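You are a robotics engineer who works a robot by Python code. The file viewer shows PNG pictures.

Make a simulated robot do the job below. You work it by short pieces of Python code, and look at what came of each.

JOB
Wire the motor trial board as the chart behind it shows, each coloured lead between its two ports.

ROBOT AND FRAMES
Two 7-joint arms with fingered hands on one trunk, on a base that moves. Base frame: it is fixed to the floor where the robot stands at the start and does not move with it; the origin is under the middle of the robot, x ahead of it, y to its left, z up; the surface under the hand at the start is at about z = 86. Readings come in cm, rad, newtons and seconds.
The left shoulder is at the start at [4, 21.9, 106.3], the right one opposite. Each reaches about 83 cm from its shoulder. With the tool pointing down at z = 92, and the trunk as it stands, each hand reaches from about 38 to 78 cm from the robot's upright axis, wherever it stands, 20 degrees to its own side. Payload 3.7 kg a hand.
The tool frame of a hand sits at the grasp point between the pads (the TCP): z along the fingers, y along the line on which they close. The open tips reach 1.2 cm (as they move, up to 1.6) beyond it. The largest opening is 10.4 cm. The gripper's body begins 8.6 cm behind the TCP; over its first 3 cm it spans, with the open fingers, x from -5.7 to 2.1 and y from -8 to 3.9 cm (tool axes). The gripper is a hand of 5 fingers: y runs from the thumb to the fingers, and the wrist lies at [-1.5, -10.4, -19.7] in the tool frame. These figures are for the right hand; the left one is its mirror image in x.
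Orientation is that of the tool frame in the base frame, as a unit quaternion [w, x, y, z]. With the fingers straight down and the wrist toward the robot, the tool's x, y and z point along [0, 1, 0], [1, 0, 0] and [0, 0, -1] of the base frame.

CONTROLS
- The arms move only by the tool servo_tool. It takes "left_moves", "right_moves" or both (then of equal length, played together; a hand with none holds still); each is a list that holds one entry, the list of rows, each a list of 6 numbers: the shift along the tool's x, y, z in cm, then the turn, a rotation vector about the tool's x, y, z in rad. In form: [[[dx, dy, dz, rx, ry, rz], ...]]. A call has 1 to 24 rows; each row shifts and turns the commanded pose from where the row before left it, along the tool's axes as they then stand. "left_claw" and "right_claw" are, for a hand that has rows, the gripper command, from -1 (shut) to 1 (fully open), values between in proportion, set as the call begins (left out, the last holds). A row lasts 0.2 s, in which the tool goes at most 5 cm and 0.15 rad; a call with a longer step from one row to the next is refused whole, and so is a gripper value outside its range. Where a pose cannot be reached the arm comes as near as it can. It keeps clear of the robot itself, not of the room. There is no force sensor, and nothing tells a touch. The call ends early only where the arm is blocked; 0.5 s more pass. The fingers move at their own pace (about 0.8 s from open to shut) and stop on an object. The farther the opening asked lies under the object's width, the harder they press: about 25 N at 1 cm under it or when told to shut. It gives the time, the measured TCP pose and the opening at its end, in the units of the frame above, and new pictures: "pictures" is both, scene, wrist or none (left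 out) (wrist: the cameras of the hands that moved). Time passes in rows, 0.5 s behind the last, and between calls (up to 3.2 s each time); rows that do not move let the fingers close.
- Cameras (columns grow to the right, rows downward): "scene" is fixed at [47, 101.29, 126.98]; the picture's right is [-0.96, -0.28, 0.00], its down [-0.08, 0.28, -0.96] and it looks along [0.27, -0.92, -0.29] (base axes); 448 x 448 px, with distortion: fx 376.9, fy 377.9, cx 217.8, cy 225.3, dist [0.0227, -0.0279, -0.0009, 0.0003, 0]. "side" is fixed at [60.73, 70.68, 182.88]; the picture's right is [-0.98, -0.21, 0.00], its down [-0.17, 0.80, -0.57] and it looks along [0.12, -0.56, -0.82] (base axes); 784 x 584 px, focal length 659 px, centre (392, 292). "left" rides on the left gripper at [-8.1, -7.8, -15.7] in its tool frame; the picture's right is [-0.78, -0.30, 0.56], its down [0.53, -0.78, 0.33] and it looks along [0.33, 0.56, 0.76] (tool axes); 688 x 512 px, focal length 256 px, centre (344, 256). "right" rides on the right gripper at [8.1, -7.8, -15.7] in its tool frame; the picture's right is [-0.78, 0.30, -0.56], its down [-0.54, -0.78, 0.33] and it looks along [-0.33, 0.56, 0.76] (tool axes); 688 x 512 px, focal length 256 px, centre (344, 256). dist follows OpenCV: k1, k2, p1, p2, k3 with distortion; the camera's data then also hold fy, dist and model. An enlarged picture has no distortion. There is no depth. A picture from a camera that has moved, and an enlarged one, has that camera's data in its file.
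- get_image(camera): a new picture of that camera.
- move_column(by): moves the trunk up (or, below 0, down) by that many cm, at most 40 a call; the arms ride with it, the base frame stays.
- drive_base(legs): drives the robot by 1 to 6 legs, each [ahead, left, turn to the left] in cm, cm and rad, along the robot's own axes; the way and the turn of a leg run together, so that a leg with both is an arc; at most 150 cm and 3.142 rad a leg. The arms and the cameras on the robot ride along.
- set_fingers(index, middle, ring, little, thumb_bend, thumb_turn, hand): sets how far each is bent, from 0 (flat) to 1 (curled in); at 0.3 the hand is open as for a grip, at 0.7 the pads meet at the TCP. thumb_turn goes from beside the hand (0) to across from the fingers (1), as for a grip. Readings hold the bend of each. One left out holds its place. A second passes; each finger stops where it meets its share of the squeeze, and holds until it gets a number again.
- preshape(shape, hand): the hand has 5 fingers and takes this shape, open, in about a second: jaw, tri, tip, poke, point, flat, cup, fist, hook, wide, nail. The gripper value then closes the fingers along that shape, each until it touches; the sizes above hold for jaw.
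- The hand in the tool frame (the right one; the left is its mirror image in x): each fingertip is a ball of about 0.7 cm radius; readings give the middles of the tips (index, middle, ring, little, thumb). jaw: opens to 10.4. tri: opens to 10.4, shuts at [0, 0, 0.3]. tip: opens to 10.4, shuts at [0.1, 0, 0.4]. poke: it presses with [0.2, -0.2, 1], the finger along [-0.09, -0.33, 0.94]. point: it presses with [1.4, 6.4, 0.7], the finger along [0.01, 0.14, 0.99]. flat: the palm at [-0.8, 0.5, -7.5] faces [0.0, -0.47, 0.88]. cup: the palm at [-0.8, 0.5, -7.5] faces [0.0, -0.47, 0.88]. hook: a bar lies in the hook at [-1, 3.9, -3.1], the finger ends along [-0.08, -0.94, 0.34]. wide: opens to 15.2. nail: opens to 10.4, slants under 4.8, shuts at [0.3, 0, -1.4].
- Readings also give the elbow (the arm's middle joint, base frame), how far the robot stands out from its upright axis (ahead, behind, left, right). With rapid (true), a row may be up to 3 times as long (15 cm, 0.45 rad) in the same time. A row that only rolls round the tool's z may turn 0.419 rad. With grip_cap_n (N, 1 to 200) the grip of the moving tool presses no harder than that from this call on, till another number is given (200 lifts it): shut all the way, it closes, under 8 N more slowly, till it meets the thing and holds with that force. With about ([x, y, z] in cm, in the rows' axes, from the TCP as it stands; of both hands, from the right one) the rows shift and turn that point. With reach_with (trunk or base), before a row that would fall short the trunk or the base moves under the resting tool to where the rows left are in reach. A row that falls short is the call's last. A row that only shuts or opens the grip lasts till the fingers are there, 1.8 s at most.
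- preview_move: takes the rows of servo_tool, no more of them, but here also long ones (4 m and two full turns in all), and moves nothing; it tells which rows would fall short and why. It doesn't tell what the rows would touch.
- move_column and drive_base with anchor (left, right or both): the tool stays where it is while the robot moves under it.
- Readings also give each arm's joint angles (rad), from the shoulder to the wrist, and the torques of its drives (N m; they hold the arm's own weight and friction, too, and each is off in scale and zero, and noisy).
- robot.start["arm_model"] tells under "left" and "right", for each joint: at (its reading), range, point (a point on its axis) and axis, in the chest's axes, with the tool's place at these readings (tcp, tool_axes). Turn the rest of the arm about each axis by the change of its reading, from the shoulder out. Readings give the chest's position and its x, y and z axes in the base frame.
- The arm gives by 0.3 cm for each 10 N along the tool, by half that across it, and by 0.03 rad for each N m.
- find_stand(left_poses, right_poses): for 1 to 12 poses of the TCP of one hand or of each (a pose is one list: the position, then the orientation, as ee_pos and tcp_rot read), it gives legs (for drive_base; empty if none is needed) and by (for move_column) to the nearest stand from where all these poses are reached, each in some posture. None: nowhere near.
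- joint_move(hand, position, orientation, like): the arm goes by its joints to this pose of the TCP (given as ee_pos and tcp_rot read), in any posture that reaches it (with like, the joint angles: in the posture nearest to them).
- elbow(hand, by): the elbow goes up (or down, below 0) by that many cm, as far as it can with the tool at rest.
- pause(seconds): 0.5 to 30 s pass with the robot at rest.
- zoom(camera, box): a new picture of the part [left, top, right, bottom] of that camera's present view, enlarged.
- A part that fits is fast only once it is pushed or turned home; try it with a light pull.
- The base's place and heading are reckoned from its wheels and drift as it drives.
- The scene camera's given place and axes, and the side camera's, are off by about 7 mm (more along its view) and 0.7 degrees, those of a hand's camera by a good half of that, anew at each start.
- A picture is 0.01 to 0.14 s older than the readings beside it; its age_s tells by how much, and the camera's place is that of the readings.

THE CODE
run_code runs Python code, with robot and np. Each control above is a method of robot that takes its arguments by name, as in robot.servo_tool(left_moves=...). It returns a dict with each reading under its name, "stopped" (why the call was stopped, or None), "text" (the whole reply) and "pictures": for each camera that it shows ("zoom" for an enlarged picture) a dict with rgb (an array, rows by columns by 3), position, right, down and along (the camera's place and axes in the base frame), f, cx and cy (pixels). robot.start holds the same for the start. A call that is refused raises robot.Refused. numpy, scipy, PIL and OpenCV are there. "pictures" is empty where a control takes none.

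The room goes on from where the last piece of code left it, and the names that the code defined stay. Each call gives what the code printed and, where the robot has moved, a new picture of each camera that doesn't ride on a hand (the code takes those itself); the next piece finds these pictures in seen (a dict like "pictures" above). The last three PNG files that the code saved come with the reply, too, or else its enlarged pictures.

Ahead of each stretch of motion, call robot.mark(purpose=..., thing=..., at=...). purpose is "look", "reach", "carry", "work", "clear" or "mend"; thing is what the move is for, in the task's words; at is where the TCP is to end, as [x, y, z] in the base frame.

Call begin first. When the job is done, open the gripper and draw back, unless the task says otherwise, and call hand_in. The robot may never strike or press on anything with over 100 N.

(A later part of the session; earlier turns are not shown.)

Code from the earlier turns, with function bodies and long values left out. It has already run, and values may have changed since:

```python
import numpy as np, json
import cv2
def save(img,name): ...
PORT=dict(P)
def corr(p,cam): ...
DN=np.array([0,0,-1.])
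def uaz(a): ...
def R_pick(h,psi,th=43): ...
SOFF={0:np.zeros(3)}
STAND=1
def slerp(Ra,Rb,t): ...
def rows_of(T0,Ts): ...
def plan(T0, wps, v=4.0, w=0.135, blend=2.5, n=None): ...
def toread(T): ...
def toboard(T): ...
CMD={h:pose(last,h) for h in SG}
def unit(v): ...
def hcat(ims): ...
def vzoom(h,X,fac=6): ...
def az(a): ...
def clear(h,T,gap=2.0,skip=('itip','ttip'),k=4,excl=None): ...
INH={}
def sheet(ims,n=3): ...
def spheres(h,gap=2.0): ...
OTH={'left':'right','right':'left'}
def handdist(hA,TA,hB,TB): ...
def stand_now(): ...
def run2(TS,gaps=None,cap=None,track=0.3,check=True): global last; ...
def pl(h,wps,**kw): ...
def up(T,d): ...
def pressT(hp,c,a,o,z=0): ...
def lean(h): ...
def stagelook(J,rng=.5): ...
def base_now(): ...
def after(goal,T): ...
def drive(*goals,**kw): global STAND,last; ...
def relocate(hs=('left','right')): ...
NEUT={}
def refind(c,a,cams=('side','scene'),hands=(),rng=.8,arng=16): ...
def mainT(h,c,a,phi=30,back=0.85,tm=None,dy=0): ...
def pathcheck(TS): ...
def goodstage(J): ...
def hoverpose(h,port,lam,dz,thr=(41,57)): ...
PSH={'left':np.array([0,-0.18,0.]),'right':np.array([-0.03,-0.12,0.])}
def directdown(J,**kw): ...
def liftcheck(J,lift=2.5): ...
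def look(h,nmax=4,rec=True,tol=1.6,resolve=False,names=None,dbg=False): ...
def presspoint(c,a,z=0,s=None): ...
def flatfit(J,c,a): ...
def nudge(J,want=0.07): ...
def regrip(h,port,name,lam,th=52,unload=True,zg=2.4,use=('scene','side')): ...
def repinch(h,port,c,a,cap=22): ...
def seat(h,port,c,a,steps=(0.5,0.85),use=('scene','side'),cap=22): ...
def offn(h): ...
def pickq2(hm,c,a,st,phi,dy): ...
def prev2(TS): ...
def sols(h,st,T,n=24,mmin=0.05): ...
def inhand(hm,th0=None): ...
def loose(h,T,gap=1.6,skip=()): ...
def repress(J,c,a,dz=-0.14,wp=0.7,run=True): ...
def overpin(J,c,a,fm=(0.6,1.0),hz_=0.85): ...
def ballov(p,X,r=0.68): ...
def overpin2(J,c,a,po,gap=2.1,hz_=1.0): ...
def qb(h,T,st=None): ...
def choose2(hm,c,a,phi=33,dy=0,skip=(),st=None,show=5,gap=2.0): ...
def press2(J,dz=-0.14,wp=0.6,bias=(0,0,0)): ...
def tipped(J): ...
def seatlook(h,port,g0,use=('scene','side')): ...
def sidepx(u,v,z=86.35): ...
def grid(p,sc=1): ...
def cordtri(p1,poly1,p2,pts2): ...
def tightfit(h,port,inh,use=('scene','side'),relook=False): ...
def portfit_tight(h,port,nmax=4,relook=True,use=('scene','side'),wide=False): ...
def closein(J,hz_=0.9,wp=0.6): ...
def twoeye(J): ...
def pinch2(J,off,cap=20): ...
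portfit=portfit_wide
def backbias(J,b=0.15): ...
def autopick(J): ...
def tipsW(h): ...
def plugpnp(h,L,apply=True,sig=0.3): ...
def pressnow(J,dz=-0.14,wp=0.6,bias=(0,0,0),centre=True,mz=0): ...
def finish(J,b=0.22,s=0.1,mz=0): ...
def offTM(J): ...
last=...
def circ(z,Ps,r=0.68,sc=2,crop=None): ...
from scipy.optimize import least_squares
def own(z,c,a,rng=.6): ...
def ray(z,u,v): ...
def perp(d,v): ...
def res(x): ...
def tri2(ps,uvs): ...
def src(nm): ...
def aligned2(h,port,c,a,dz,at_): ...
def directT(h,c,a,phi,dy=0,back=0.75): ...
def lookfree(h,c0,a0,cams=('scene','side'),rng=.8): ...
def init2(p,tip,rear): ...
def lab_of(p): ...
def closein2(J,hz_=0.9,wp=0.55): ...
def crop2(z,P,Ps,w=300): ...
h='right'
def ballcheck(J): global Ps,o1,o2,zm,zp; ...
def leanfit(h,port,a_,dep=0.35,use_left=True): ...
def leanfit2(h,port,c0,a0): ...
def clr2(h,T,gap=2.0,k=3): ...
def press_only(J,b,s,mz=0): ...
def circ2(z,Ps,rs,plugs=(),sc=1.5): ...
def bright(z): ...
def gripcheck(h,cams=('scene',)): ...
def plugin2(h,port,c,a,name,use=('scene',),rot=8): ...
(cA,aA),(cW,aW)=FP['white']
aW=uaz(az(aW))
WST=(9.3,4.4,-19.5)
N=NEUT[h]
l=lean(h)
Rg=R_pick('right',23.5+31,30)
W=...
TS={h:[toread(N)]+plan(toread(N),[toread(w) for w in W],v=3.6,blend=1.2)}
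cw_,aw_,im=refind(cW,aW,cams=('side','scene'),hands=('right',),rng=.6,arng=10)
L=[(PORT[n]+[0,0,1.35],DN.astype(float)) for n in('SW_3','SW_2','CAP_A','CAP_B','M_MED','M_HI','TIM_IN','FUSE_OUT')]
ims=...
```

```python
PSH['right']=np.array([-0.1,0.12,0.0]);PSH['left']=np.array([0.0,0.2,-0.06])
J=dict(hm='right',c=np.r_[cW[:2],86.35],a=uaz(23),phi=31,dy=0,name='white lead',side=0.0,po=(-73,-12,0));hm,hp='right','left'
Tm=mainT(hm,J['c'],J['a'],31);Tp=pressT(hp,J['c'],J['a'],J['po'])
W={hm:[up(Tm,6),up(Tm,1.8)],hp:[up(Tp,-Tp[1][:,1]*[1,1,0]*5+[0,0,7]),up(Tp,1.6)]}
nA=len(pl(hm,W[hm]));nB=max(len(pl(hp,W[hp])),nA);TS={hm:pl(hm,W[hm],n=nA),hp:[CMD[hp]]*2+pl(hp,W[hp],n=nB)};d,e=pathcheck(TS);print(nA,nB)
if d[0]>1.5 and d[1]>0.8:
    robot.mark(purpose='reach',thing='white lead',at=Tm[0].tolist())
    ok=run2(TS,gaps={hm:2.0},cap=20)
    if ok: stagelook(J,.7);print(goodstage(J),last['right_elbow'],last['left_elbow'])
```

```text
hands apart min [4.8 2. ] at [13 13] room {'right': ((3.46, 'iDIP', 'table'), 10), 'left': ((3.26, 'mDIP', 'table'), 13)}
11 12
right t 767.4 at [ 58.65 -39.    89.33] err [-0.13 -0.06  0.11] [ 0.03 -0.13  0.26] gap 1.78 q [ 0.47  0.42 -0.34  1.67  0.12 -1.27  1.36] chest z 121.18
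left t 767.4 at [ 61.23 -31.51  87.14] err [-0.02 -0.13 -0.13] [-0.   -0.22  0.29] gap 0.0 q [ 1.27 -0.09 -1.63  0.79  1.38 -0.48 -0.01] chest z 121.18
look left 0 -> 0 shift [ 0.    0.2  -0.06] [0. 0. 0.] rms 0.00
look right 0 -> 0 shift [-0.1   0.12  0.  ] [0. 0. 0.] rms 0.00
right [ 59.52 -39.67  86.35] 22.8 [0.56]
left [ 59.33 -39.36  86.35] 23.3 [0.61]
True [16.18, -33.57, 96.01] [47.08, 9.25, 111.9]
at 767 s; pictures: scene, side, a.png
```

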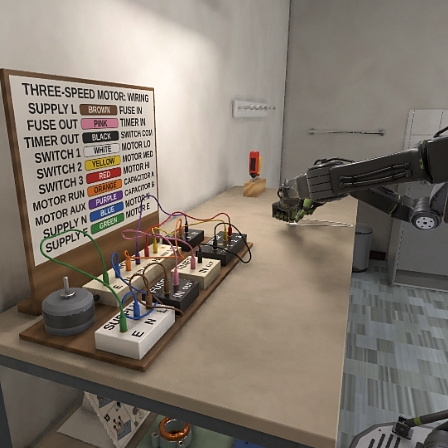

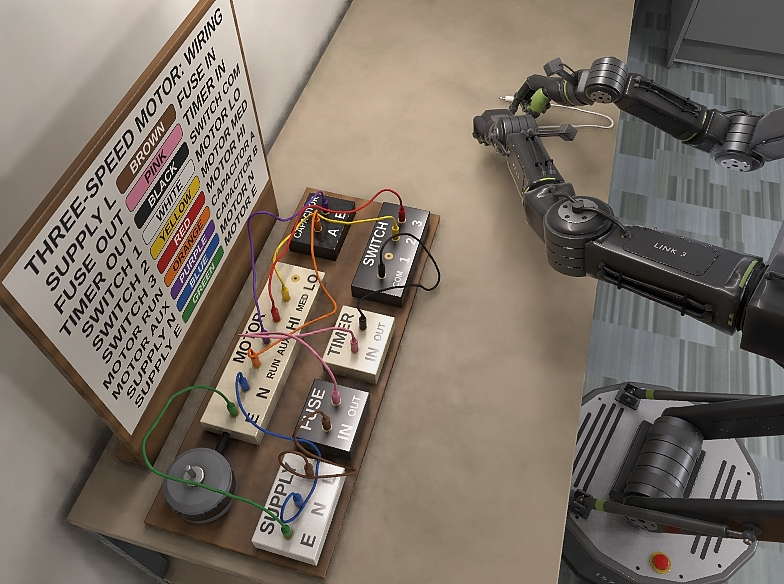

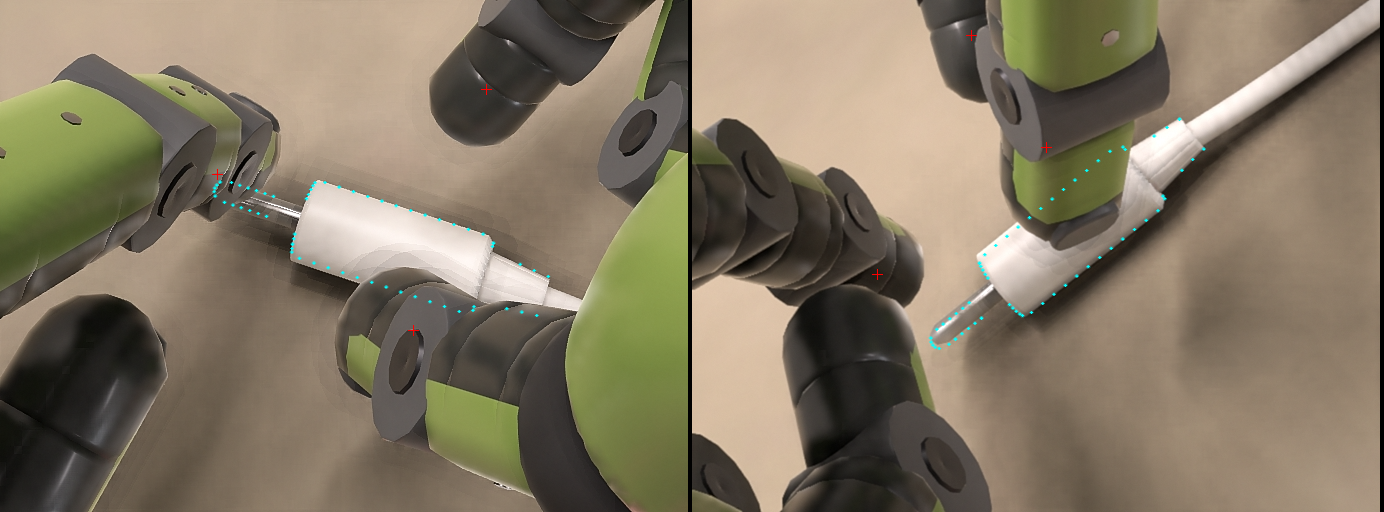

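```python
PSH['right']=PSH['right']+(J['fit']['left'][0]-J['fit']['right'][0])*[1,1,0];look(hm,2,rec=False);flatfit(J,*J['fit']['left'][:2])
MZ=0.02
ok=closein(J,wp=0.6);print(ok);im0=cv2.imread('a.png')[...,::-1]
cm,am,_=J['fit']['right'];Ps=[tipsW('left')[0],tipsW('right')[0],tipsW('right')[4]];print(Ps)
zm=vzoom('right',cm+am*.7,6);zp=vzoom('left',cm+am*.7,6)
save(circ2(bright(zm),Ps,(.68,.68,.8),sc=2),'b.png');save(circ2(bright(zp),Ps,(.68,.68,.8),sc=2),'c.png')
```

```text
look right 0 -> 0 shift [-0.3   0.43  0.  ] [0. 0. 0.] rms 0.00
right [ 59.32 -39.34  86.35] 24.9 [0.48]
left [ 59.33 -39.37  86.35] 22.9 [0.62]
right t 768.4 at [ 59.09 -39.15  87.3 ] err [ 0.13 -0.06  0.01] [ 0.09  0.24 -0.21] gap 1.78 q [ 0.46  0.42 -0.37  1.61  0.13 -1.2   1.36] chest z 121.34
left t 768.4 at [ 61.26 -31.61  86.82] err [ 0.04 -0.1  -0.01] [ 0.   -0.16  0.09] gap 0.0 q [ 1.25 -0.1  -1.63  0.77  1.39 -0.47 -0.04] chest z 121.34
look left 0 -> 0 shift [ 0.    0.2  -0.06] [0. 0. 0.] rms 0.00
look right 0 -> 0 shift [-0.3   0.43  0.  ] [0. 0. 0.] rms 0.00
right [ 59.32 -39.32  86.35] 22.1 [0.51]
left [ 59.53 -39.59  86.35] 21.8 [0.49]
press point - tip [array([-0.08,  0.1 , -1.02]), array([ 0.14, -0.18, -1.02])]
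False
[array([ 61.62, -38.51,  87.81]), array([ 59.61, -41.1 ,  86.87]), array([ 58.08, -37.98,  87.  ])]
at 768 s; pictures: scene, side, a.png, b.png, c.png
```

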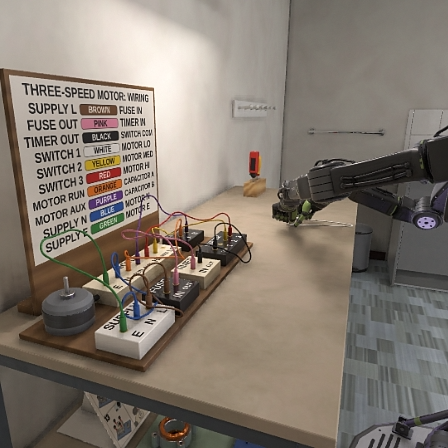

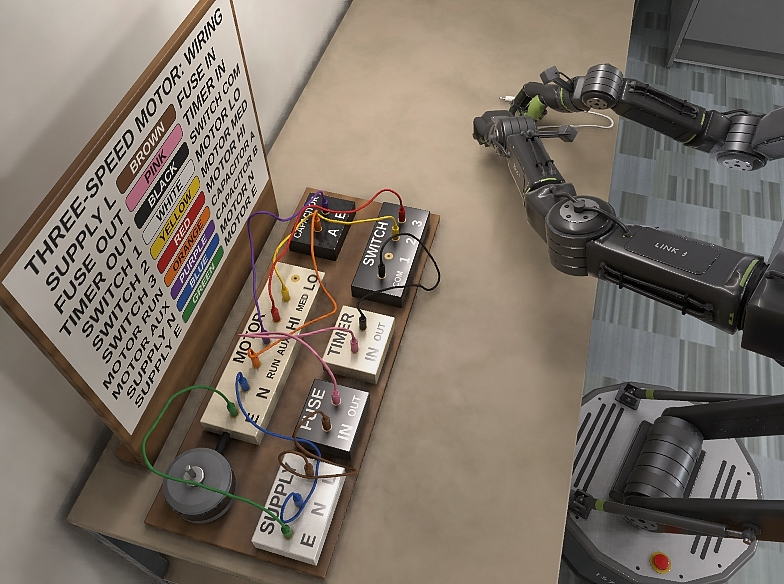

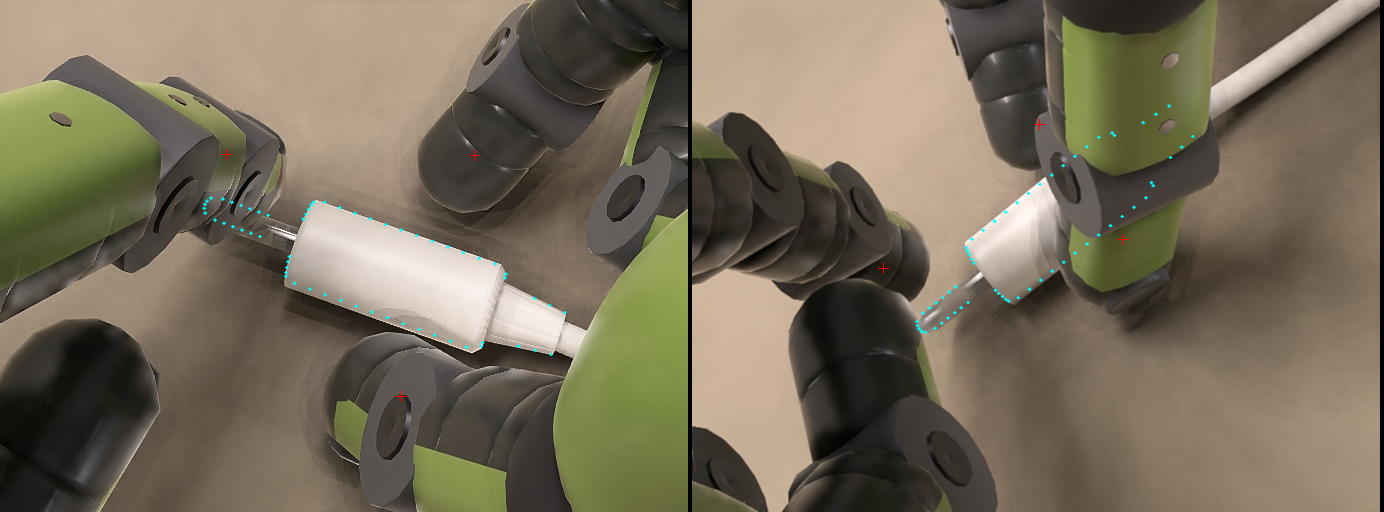

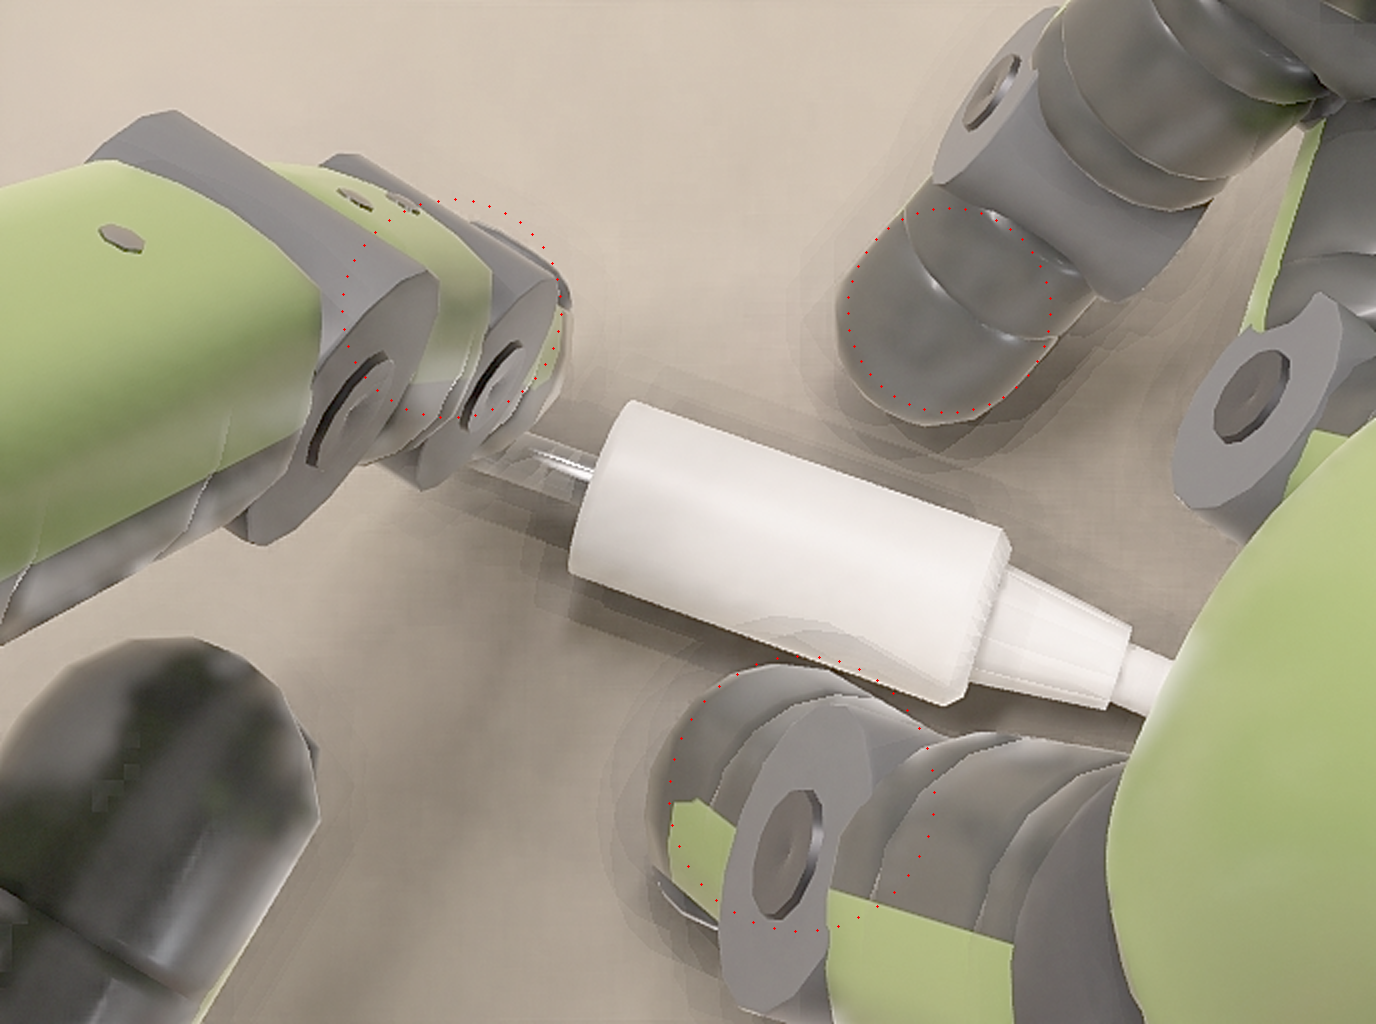

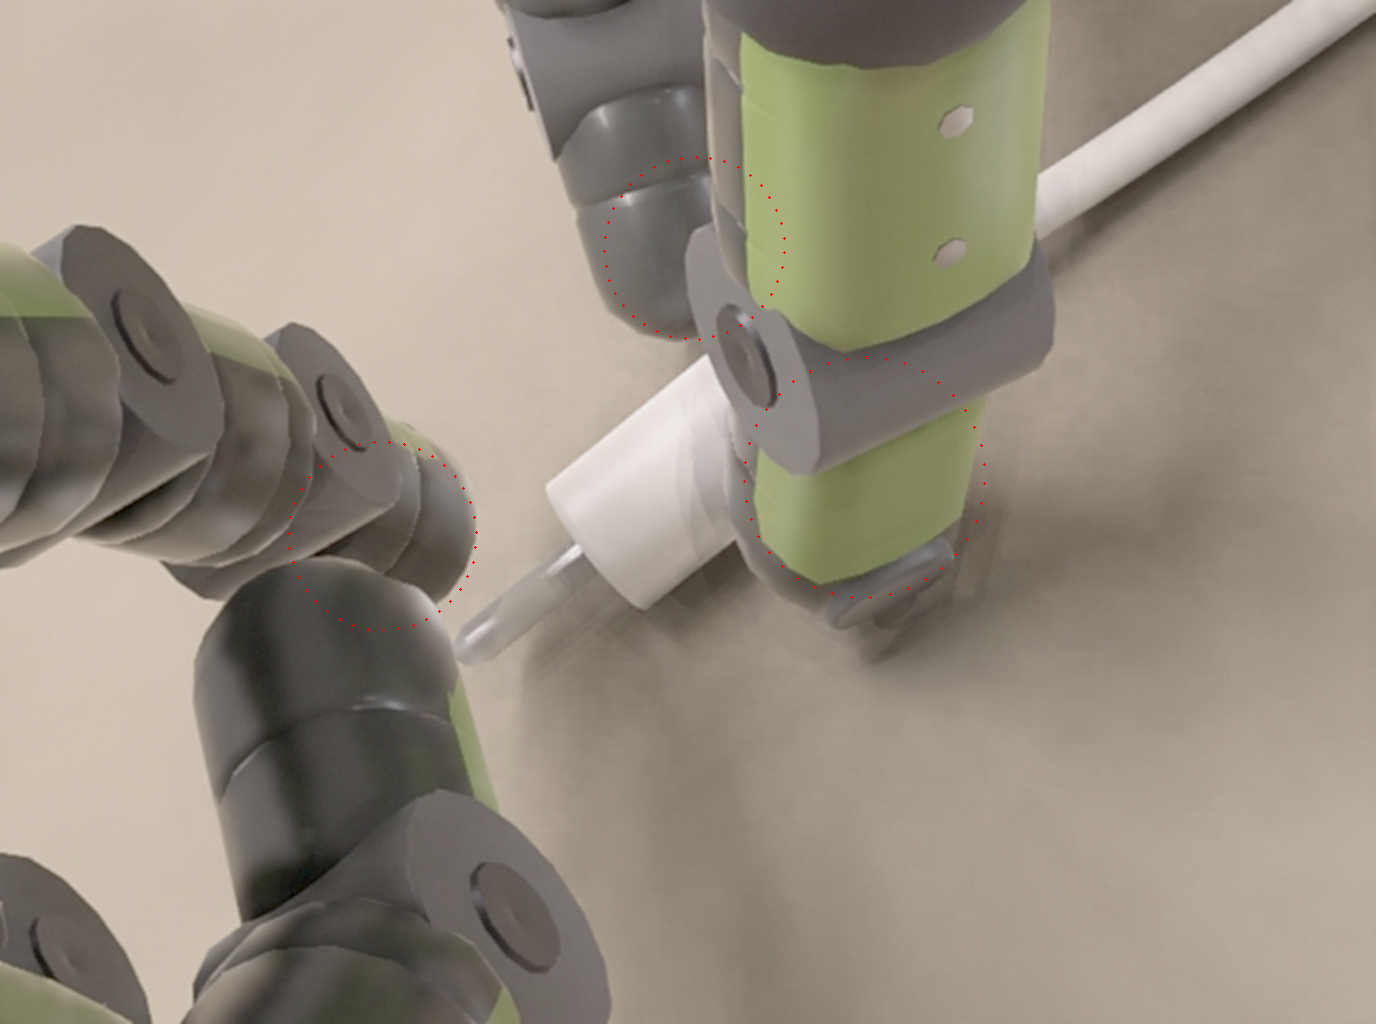

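```python
def crossreg(J,zm,zp,px):
    hm=J['hm'];hp=OTH[hm];Ps=[tipsW(hp)[0],tipsW(hm)[0],tipsW(hm)[4]];om_,op_=zm['position'],zp['position']
    D={k:ray(z,u/2,v/2)[1] for k,z,(u,v) in [(k+s,z,px[k][i]) for k in px for i,(s,z) in enumerate((('m',zm),('p',zp)))]}
    off=lambda d,v:v-(v@d)*d;(cm,am,_),(cp,ap,_)=J['fit'][hm],J['fit'][hp];dm,dp=unit(cm+1.5*am-om_),unit(cp+1.5*ap-op_)
    def rs(x):
        sm,sp,Q=x[:3],x[3:6],x[6:9];r=[off(dm,Q-om_-sm)/0.04,off(dp,Q-op_-sp)/0.04,[(Q[2]-cm[2])/0.01],sm/[.02,.02,.15],sp/[.3,.3,.2]]
        for i,k in enumerate('LIT'):
            P=x[9+3*i:12+3*i];r.append((P-Ps[i]-(sp if k=='L' else sm))/(0.07 if k=='L' else 0.1))
            if k in px: r+=[off(D[k+'m'],P-om_-sm)/0.05,off(D[k+'p'],P-op_-sp)/0.05]
        return np.concatenate(r)
    so=least_squares(rs,np.r_[np.zeros(6),cm+1.5*am,np.concatenate(Ps)]);x=so.x.reshape(-1,3);print(x,'rms %.2f'%np.sqrt(np.mean(so.fun**2)))
    print('press point - ball',presspoint(x[2]-1.5*am,am)-x[3]);return x
x=crossreg(J,zm,zp,dict(L=((464,345),(383,526)),I=((941,320),(678,250)),T=((782,798),(845,490))))
```

```text
[[  0.    -0.    -0.09]
 [ -0.18   0.17  -0.08]
 [ 60.68 -38.74  86.35]
 [ 61.4  -38.38  87.75]
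 [ 59.61 -41.04  86.76]
 [ 58.13 -37.9   86.84]] rms 0.38
press point - ball [ 0.11 -0.02 -0.96]
at 768 s; pictures: none, as the robot has not moved
```

```python
PSH[hm]=PSH[hm]+x[0];PSH[hp]=PSH[hp]+x[1];look(hm,1,rec=False);look(hp,1,rec=False);flatfit(J,cm,am)
print([presspoint(*J['fit'][k][:2])-tipsW(hp)[0] for k in (hm,hp)])
nose,off=press_only(J,0.08,0.04,mz=0.0)
```

```text
look right 0 -> 0 shift [-0.3   0.43 -0.09] [0. 0. 0.] rms 0.00
look left 0 -> 0 shift [-0.18  0.37 -0.14] [0. 0. 0.] rms 0.00
right [ 59.29 -39.28  86.35] 22.2 [0.54]
left [ 59.3  -39.34  86.35] 21.9 [0.51]
[array([ 0.07, -0.03, -0.94]), array([ 0.09, -0.1 , -0.94])]
presser by [ 0.09  0.02 -1.08] main by [-0.07  0.01  0.15]
left t 769.7 at [ 61.27 -31.59  85.74] err [-0.04 -0.1  -0.01] [-0.1  -0.28  0.21] gap 0.0 q [ 1.23 -0.12 -1.62  0.73  1.4  -0.46 -0.08] chest z 121.34
right t 769.7 at [ 58.92 -39.23  87.47] err [ 0.04 -0.15  0.03] [ 0.01  0.11 -0.25] gap 1.78 q [ 0.46  0.43 -0.36  1.61  0.13 -1.2   1.36] chest z 121.34
look left 0 -> 0 shift [-0.18  0.37 -0.14] [0. 0. 0.] rms 0.00
look right 0 -> 0 shift [-0.3   0.43 -0.09] [0. 0. 0.] rms 0.00
plug [ 59.35 -39.34  86.72] az 25.9 [0.52] | axis - tips [ 0.03 -0.02  0.08] along 0.71 yaw -1.2 presser [0.19 0.08 0.61]
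[ 59.36 -39.34  86.7 ] az 24.9 nose 18.8 [0.64 0.5 ] axis-tips [ 0.04 -0.01  0.08] along 0.73
nose 20.0 az 23.8 [array([0.62]), array([0.44])] planes 33 deg apart axis - tips [0.05 0.04 0.18] along 0.69
offTM [ 0.07 -0.07  0.11] [[0.01, 1.72, 0.38], [-0.96, -0.36, -4.78], [-2.49, -0.68, -5.56], [-3.69, -0.83, -6.24], [0.0, -1.75, 0.23]]
at 770 s; pictures: scene, side, a.png
```

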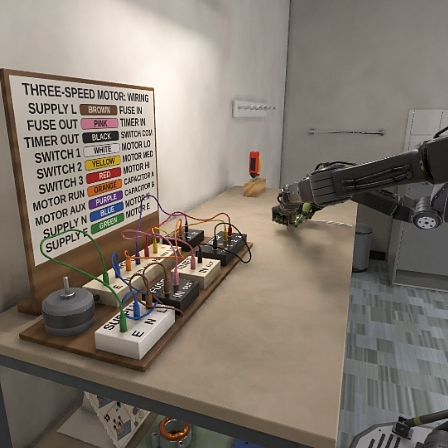

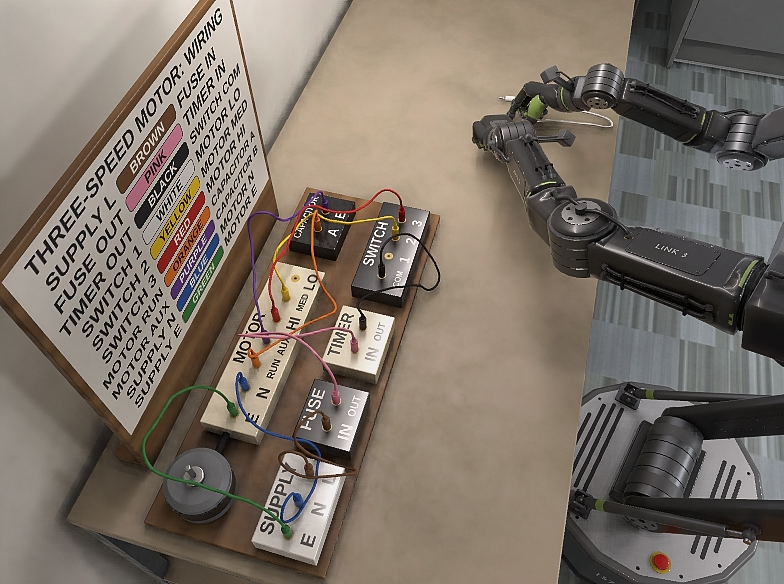

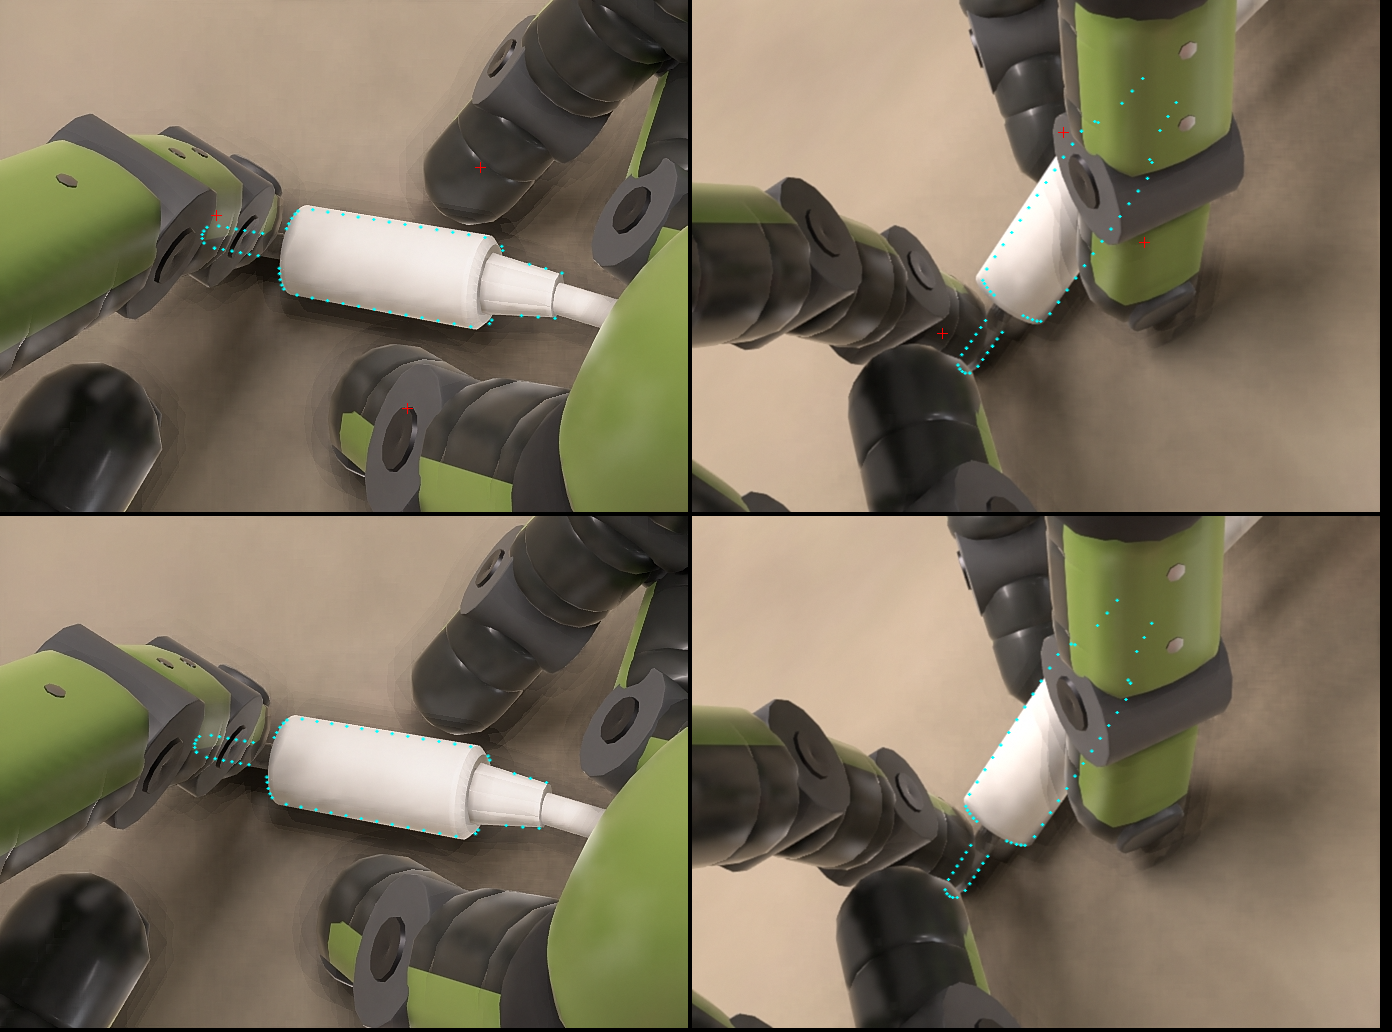

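```python
C=up(toboard(CMD[hm]),[0.02,0,0.19]);robot.mark(purpose='reach',thing='white lead',at=C[0].tolist())
run2({hm:[toread(C)]},track=0,check=False)
run2({hm:[toread(C)]*2},gaps={hm:0},cap=20,track=0,check=False);f=np.array(last[hm+'_fingertips']);print(f[0],f[4],np.linalg.norm(f[0]-f[4]))
if np.linalg.norm(f[0]-f[4])>1.8:
    INH[hm]=(np.array([0.5,-0.1,0.79]),unit(np.array([0.66,-0.03,0.75])));good,im=liftcheck(J);print(good)
    if good: c_,a_=gripcheck(hm,cams=())
```

```text
right t 770.4 at [ 58.98 -39.15  87.56] err [ 0.08 -0.07 -0.07] [ 0.01  0.11 -0.25] gap 1.78 q [ 0.46  0.43 -0.36  1.62  0.13 -1.2   1.36] chest z 121.34
right t 771.9 at [ 58.97 -39.16  87.53] err [ 0.07 -0.08 -0.1 ] [ 0.01  0.11 -0.25] gap 0.78 q [ 0.46  0.43 -0.36  1.62  0.13 -1.2   1.36] chest z 121.34
[0.09 1.13 0.43] [ 0.04 -0.89  0.28] 2.0261786693181825
right t 773.6 at [ 59.07 -39.14  90.13] err [ 0.17 -0.06  0.  ] [ 0.09  0.24 -0.21] gap 0.78 q [ 0.5   0.43 -0.36  1.67  0.15 -1.28  1.35] chest z 121.15
left t 773.6 at [ 60.49 -29.42  89.68] err [-0.18  0.02 -0.07] [-0.   -0.15  0.2 ] gap 9.58 q [ 1.35  0.02 -1.7   1.01  1.28 -0.49  0.21] chest z 121.15
tips [0.09 1.13 0.43] [ 0.04 -0.89  0.28] apart 2.03
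in hand [0.47 0.1  0.79] [ 0.64 -0.02  0.77] th 50 along 0.59 [0.56]
True
look right 0 -> 0 shift [-0.3   0.43 -0.09] [0. 0. 0.] rms 0.00
look left 0 -> 0 shift [-0.18  0.37 -0.14] [0. 0. 0.] rms 0.00
two views [0.45 0.14 0.89] [ 0.64 -0.02  0.77] [0.52 0.56] palm side -0.05 along 0.65 th 50
at 774 s; pictures: scene, side, a.png
```

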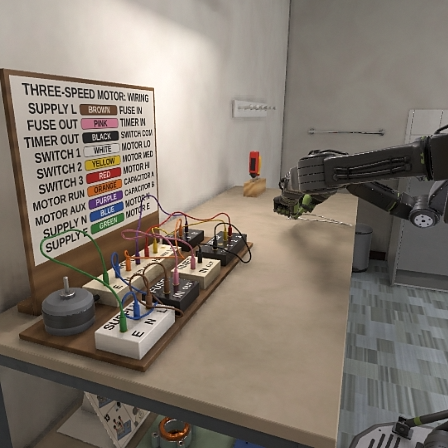

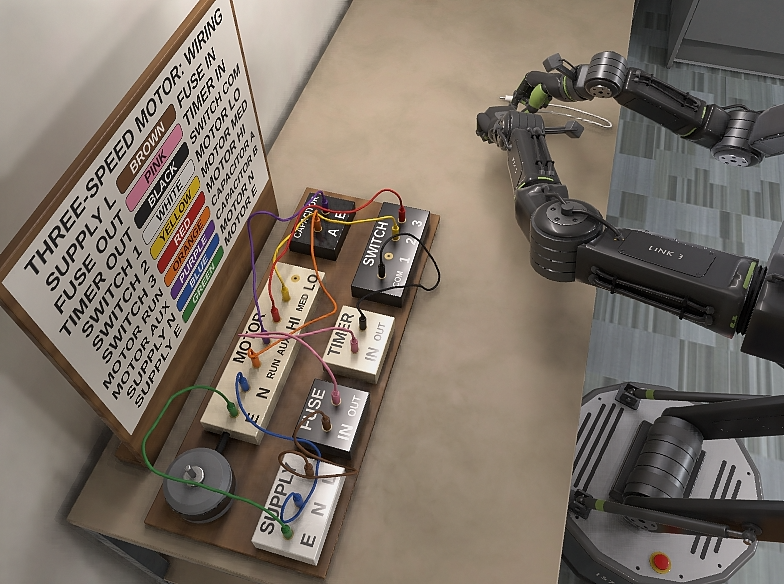

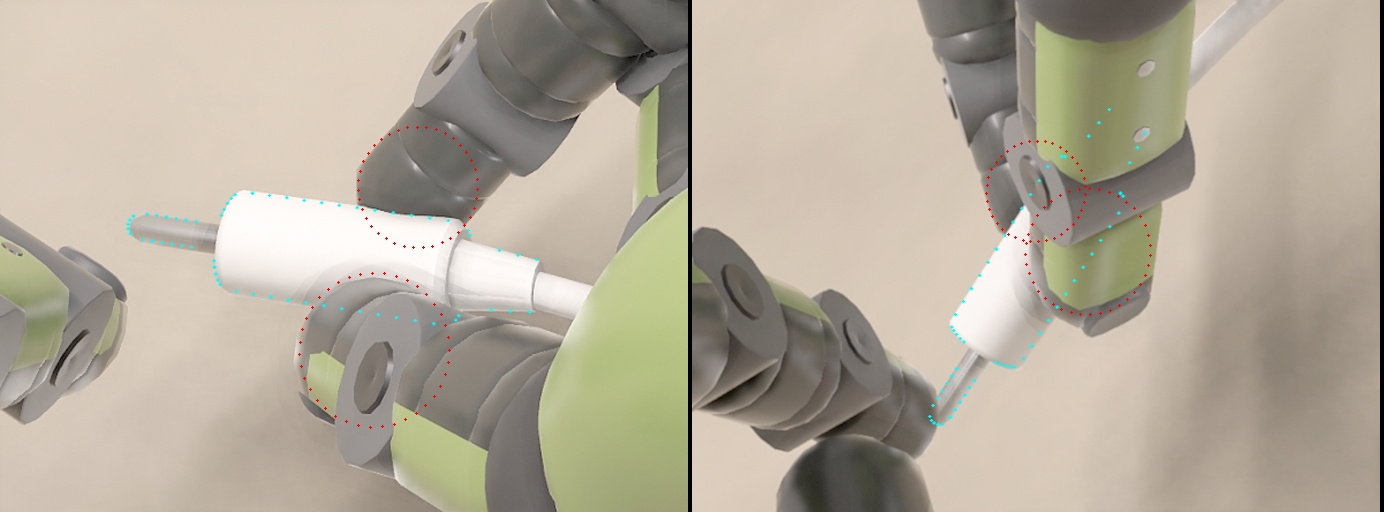

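```python
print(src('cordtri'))
zs=corr(robot.zoom(camera='side',box=[340,205,470,302])['pictures']['zoom'],'side');zc=corr(robot.zoom(camera='scene',box=[185,205,265,285])['pictures']['zoom'],'scene')
def grid(im,step=50):
    im=np.ascontiguousarray(im).copy()
    for x_ in range(0,im.shape[1],step): cv2.line(im,(x_,0),(x_,6),(255,0,0),1);cv2.putText(im,str(x_),(x_+1,16),0,0.33,(255,0,0),1)
    for y_ in range(0,im.shape[0],step): cv2.line(im,(0,y_),(6,y_),(255,0,0),1);cv2.putText(im,str(y_),(7,y_+4),0,0.33,(255,0,0),1)
    return im
save(grid(zs['rgb']),'a.png');save(grid(bright(zc)['rgb']),'b.png')
```

```text
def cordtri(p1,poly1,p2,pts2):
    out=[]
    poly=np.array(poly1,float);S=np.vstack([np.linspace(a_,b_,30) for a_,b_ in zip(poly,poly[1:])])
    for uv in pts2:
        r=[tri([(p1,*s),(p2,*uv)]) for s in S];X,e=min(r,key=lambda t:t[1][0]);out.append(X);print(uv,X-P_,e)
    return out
at 774 s; pictures: a.png, b.png
```

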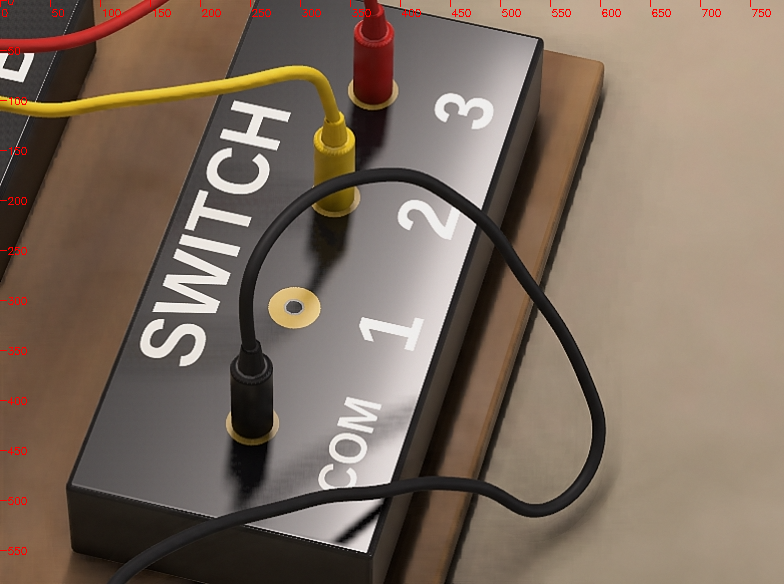

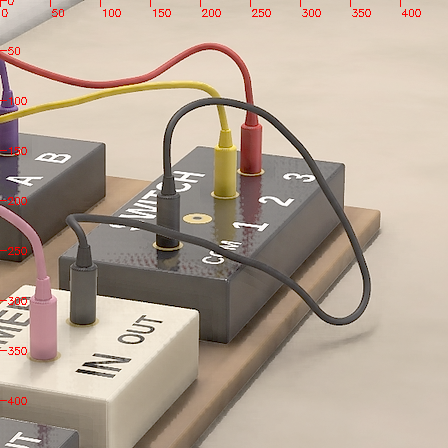

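```python
def dtw3(p1,poly1,p2,poly2,n=60):
    def rs(P):
        P=np.array(P,float);s=np.r_[0,np.cumsum(np.linalg.norm(np.diff(P,axis=0),axis=1))];t=np.linspace(0,s[-1],n);return np.c_[np.interp(t,s,P[:,0]),np.interp(t,s,P[:,1])]
    A1,B1=rs(poly1),rs(poly2);Xs=np.zeros((n,n,3));E=np.zeros((n,n))
    for i in range(n):
        for j in range(n): Xs[i,j],e=tri2([p1,p2],[A1[i],B1[j]]);E[i,j]=e[0]
    D=np.full((n,n),1e9);D[0,0]=0
    for i in range(n):
        for j in range(n):
            if i or j: D[i,j]=E[i,j]+min(D[i-1,j]+.08 if i else 1e9,D[i,j-1]+.08 if j else 1e9,D[i-1,j-1] if i and j else 1e9)
    i=j=n-1;out=[]
    while i or j:
        out.append(Xs[i,j]);k=np.argmin([D[i-1,j]+.08 if i else 1e9,D[i,j-1]+.08 if j else 1e9,D[i-1,j-1] if i and j else 1e9]);i,j=((i-1,j),(i,j-1),(i-1,j-1))[k]
    return np.array(out[::-1])
ARCH=dtw3(zs,[(250,345),(247,290),(260,243),(295,205),(340,182),(390,174),(435,186),(480,218),(515,263),(548,310),(585,375),(598,430),(590,475),(565,503),(530,510),(495,493),(450,483),(400,487),(330,497),(260,512),(190,530),(140,560)],
 zc,[(168,172),(169,140),(178,115),(197,104),(222,101),(260,108),(285,130),(315,170),(345,225),(365,275),(362,305),(340,322),(315,310),(285,280),(250,258),(200,238),(150,224),(100,217),(78,218)])
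print(np.round(ARCH[::4],1))
def cordroom(h,T,cord,gap=1.2):
    N,X,r=spheres(h,gap);W=T[0]+X@T[1].T;d=np.linalg.norm(W[:,None]-cord[None],axis=-1)-r[:,None]-.15;i=np.argsort(d.min(1))[:3];return [(round(float(d[k].min()),1),N[k]) for k in i]
for l in(150,160,170,180):
    H=hoverpose(hm,'SW_1',l,1.0);print(l,round(float(qb(hm,up(H,-3))),2),clear(hm,up(H,-2.5),1.7,k=2),cordroom(hm,H,ARCH),cordroom(hm,up(H,-2.5),ARCH))
```

```text
[[76.6  5.7 94.7]
 [76.7  4.1 96.1]
 [75.4  2.7 97. ]
 [73.8  1.2 96.6]
 [71.9  0.7 95.4]
 [70.6  0.1 93.3]
 [69.2  0.6 91.4]
 [67.9  1.3 89.5]
 [67.   3.  88.4]
 [67.7  4.3 86.8]
 [69.7  5.1 88. ]
 [71.1  6.5 89.9]
 [72.9  8.3 91.4]
 [74.6 10.  92.6]
 [76.4 11.6 93.5]
 [77.9 13.6 94.2]]
150 0.14 [(0.41, 'iDIP', 'plug SW_COM'), (0.49, 'iPIP', 'plug SW_COM')] [(-0.5, 'iDIP'), (-0.2, 'mDIP'), (0.1, 'tIP')] [(-1.1, 'tMCP'), (-0.3, 'mPIP'), (-0.2, 'rPIP')]
160 0.18 [(0.45, 'iDIP', 'plug SW_COM'), (0.59, 'iDIP', 'plug SW_COM')] [(-0.2, 'mDIP'), (-0.2, 'iDIP'), (0.5, 'tIP')] [(-0.6, 'tMCP'), (-0.4, 'rPIP'), (-0.0, 'rDIP')]
170 0.18 [(0.65, 'iDIP', 'plug SW_COM'), (0.8, 'iDIP', 'plug SW_COM')] [(-0.2, 'mDIP'), (0.2, 'iDIP'), (0.9, 'tIP')] [(-0.5, 'rPIP'), (0.0, 'rDIP'), (0.1, 'tMCP')]
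180 0.07 [(0.6, 'tIP', 'plug SW_2'), (0.64, 'tIP', 'plug SW_2')] [(-0.2, 'mDIP'), (0.4, 'iDIP'), (1.1, 'itip')] [(-0.4, 'rPIP'), (0.1, 'rDIP'), (0.6, 'mDIP')]
at 774 s; pictures: none, as the robot has not moved
```

```python
PSH['right']=np.array([-0.05,0.15,-0.05]);PSH['left']=np.array([0.0,0.2,-0.06])
h='right';ct,at=INH[h];H=up(hoverpose(h,'SW_1',168,1.0),-PSH[h]);C=toboard(CMD[h]);Cp=toboard(CMD['left'])
W=[up(C,[0,0,3])]+[(np.array(p,float),slerp(C[1],H[1],f)) for p,f in (((59,-34,97),.15),((61,-20,102.5),.52),((66.5,-3,103.5),.88),((74.5,1.2,102.8),1.))]+[up(H,[1.0,0,4.5]),up(H,[0.6,0,1.2]),H]
Wl=[up(Cp,[-1.5,6,5]),(np.array([55,-2,101.]),slerp(Cp[1],R_pick('left',-110,25),.5)),(np.array([52,17,102.]),R_pick('left',-110,25))]
TS={h:[CMD[h]]+pl(h,W,v=3.8,w=0.125),'left':pl('left',Wl,v=4.2)};print({k:len(v) for k,v in TS.items()});d,e=pathcheck(TS)
print([round(float(qb(h,toboard(t))),2) for t in TS[h]],round(float(qb(h,up(H,-3.7))),2))
n=len(TS[h]);TS['left']=TS['left']+[TS['left'][-1]]*(n-len(TS['left']))
t=robot.preview_move(**{k+'_moves':[rows_of(CMD[k],v[::-2][::-1]+([toread(up(H,-2)),toread(up(H,-3.8))] if k==h else [v[-1]]*2))] for k,v in TS.items()})['text'];print(t[:300])
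if t.startswith('every') and d[0]>1.5 and d[1]>0.8:
    robot.mark(purpose='carry',thing='white lead to SWITCH 1',at=H[0].tolist())
    ok=run2(TS,check=False);print(last['right_fingertips'],last['right_elbow'])
    if ok: c,a,im=portfit(h,'SW_1',use=('scene',));save(im,'a.png');save(hcat([robot.get_image(camera=k)['pictures'][k]['rgb'] for k in ('left','right')]),'b.png')
```

```text
{'right': 27, 'left': 14}
  hands apart min [7.1 3.2] at [0 0] room {'right': ((1.28, 'ttip', 'plug SW_2'), 26), 'left': ((7.09, 'mDIP', 'table'), 0)}
[0.85, 0.82, 0.76, 0.71, 0.67, 0.63, 0.61, 0.59, 0.57, 0.56, 0.55, 0.55, 0.55, 0.57, 0.6, 0.63, 0.68, 0.72, 0.78, 0.73, 0.66, 0.57, 0.46, 0.34, 0.24, 0.2, 0.22] 0.18
every row is in reach
left fingertips at the last pose, as now bent (base frame): [[57.5, 14.5, 102.7], [52.4, 21.2, 106.9], [52.7, 22.8, 106.8], [53.1, 24.0, 106.6], [54.7, 16.3, 105.3]]
right fingertips at the last pose, as now bent (base frame): [[76.7, 3.1, 91.0], [73.1, 2.5, 96.4], [73.9, 2.1, 
right t 781.1 at [76.45  2.03 95.3 ] err [ 0.3  -0.18  0.11] [-0.06 -0.09 -0.32] gap 0.75 q [ 1.34 -0.18 -1.49  0.72  1.48 -0.56 -1.12] chest z 121.4
left t 781.1 at [ 51.7   17.77 102.36] err [-0.27 -0.07  0.23] [-0.03 -0.03 -0.13] gap 9.58 q [ 1.44  1.73 -1.52  2.44  1.31 -0.76  0.96] chest z 121.4
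[[0.09, 1.13, 0.43], [-0.81, -0.24, -5.95], [-2.45, -0.39, -6.55], [-3.69, -0.62, -7.01], [0.08, -0.87, 0.41]] [37.25, -20.12, 114.52]
look right 1 -> 1 shift [-0.11  0.19 -0.13] [ 0.02  0.02 -0.01] rms 0.38
in hand [0.48 0.19 0.96] [0.65 0.02 0.76] th 49 off [-0.04  0.04  0.03] along 0.66 [0.66 0.57] 
 tip-port [0.31 0.06 0.92] axis [-0.01  0.05 -1.  ]
at 781 s; pictures: scene, side, a.png, b.png
```

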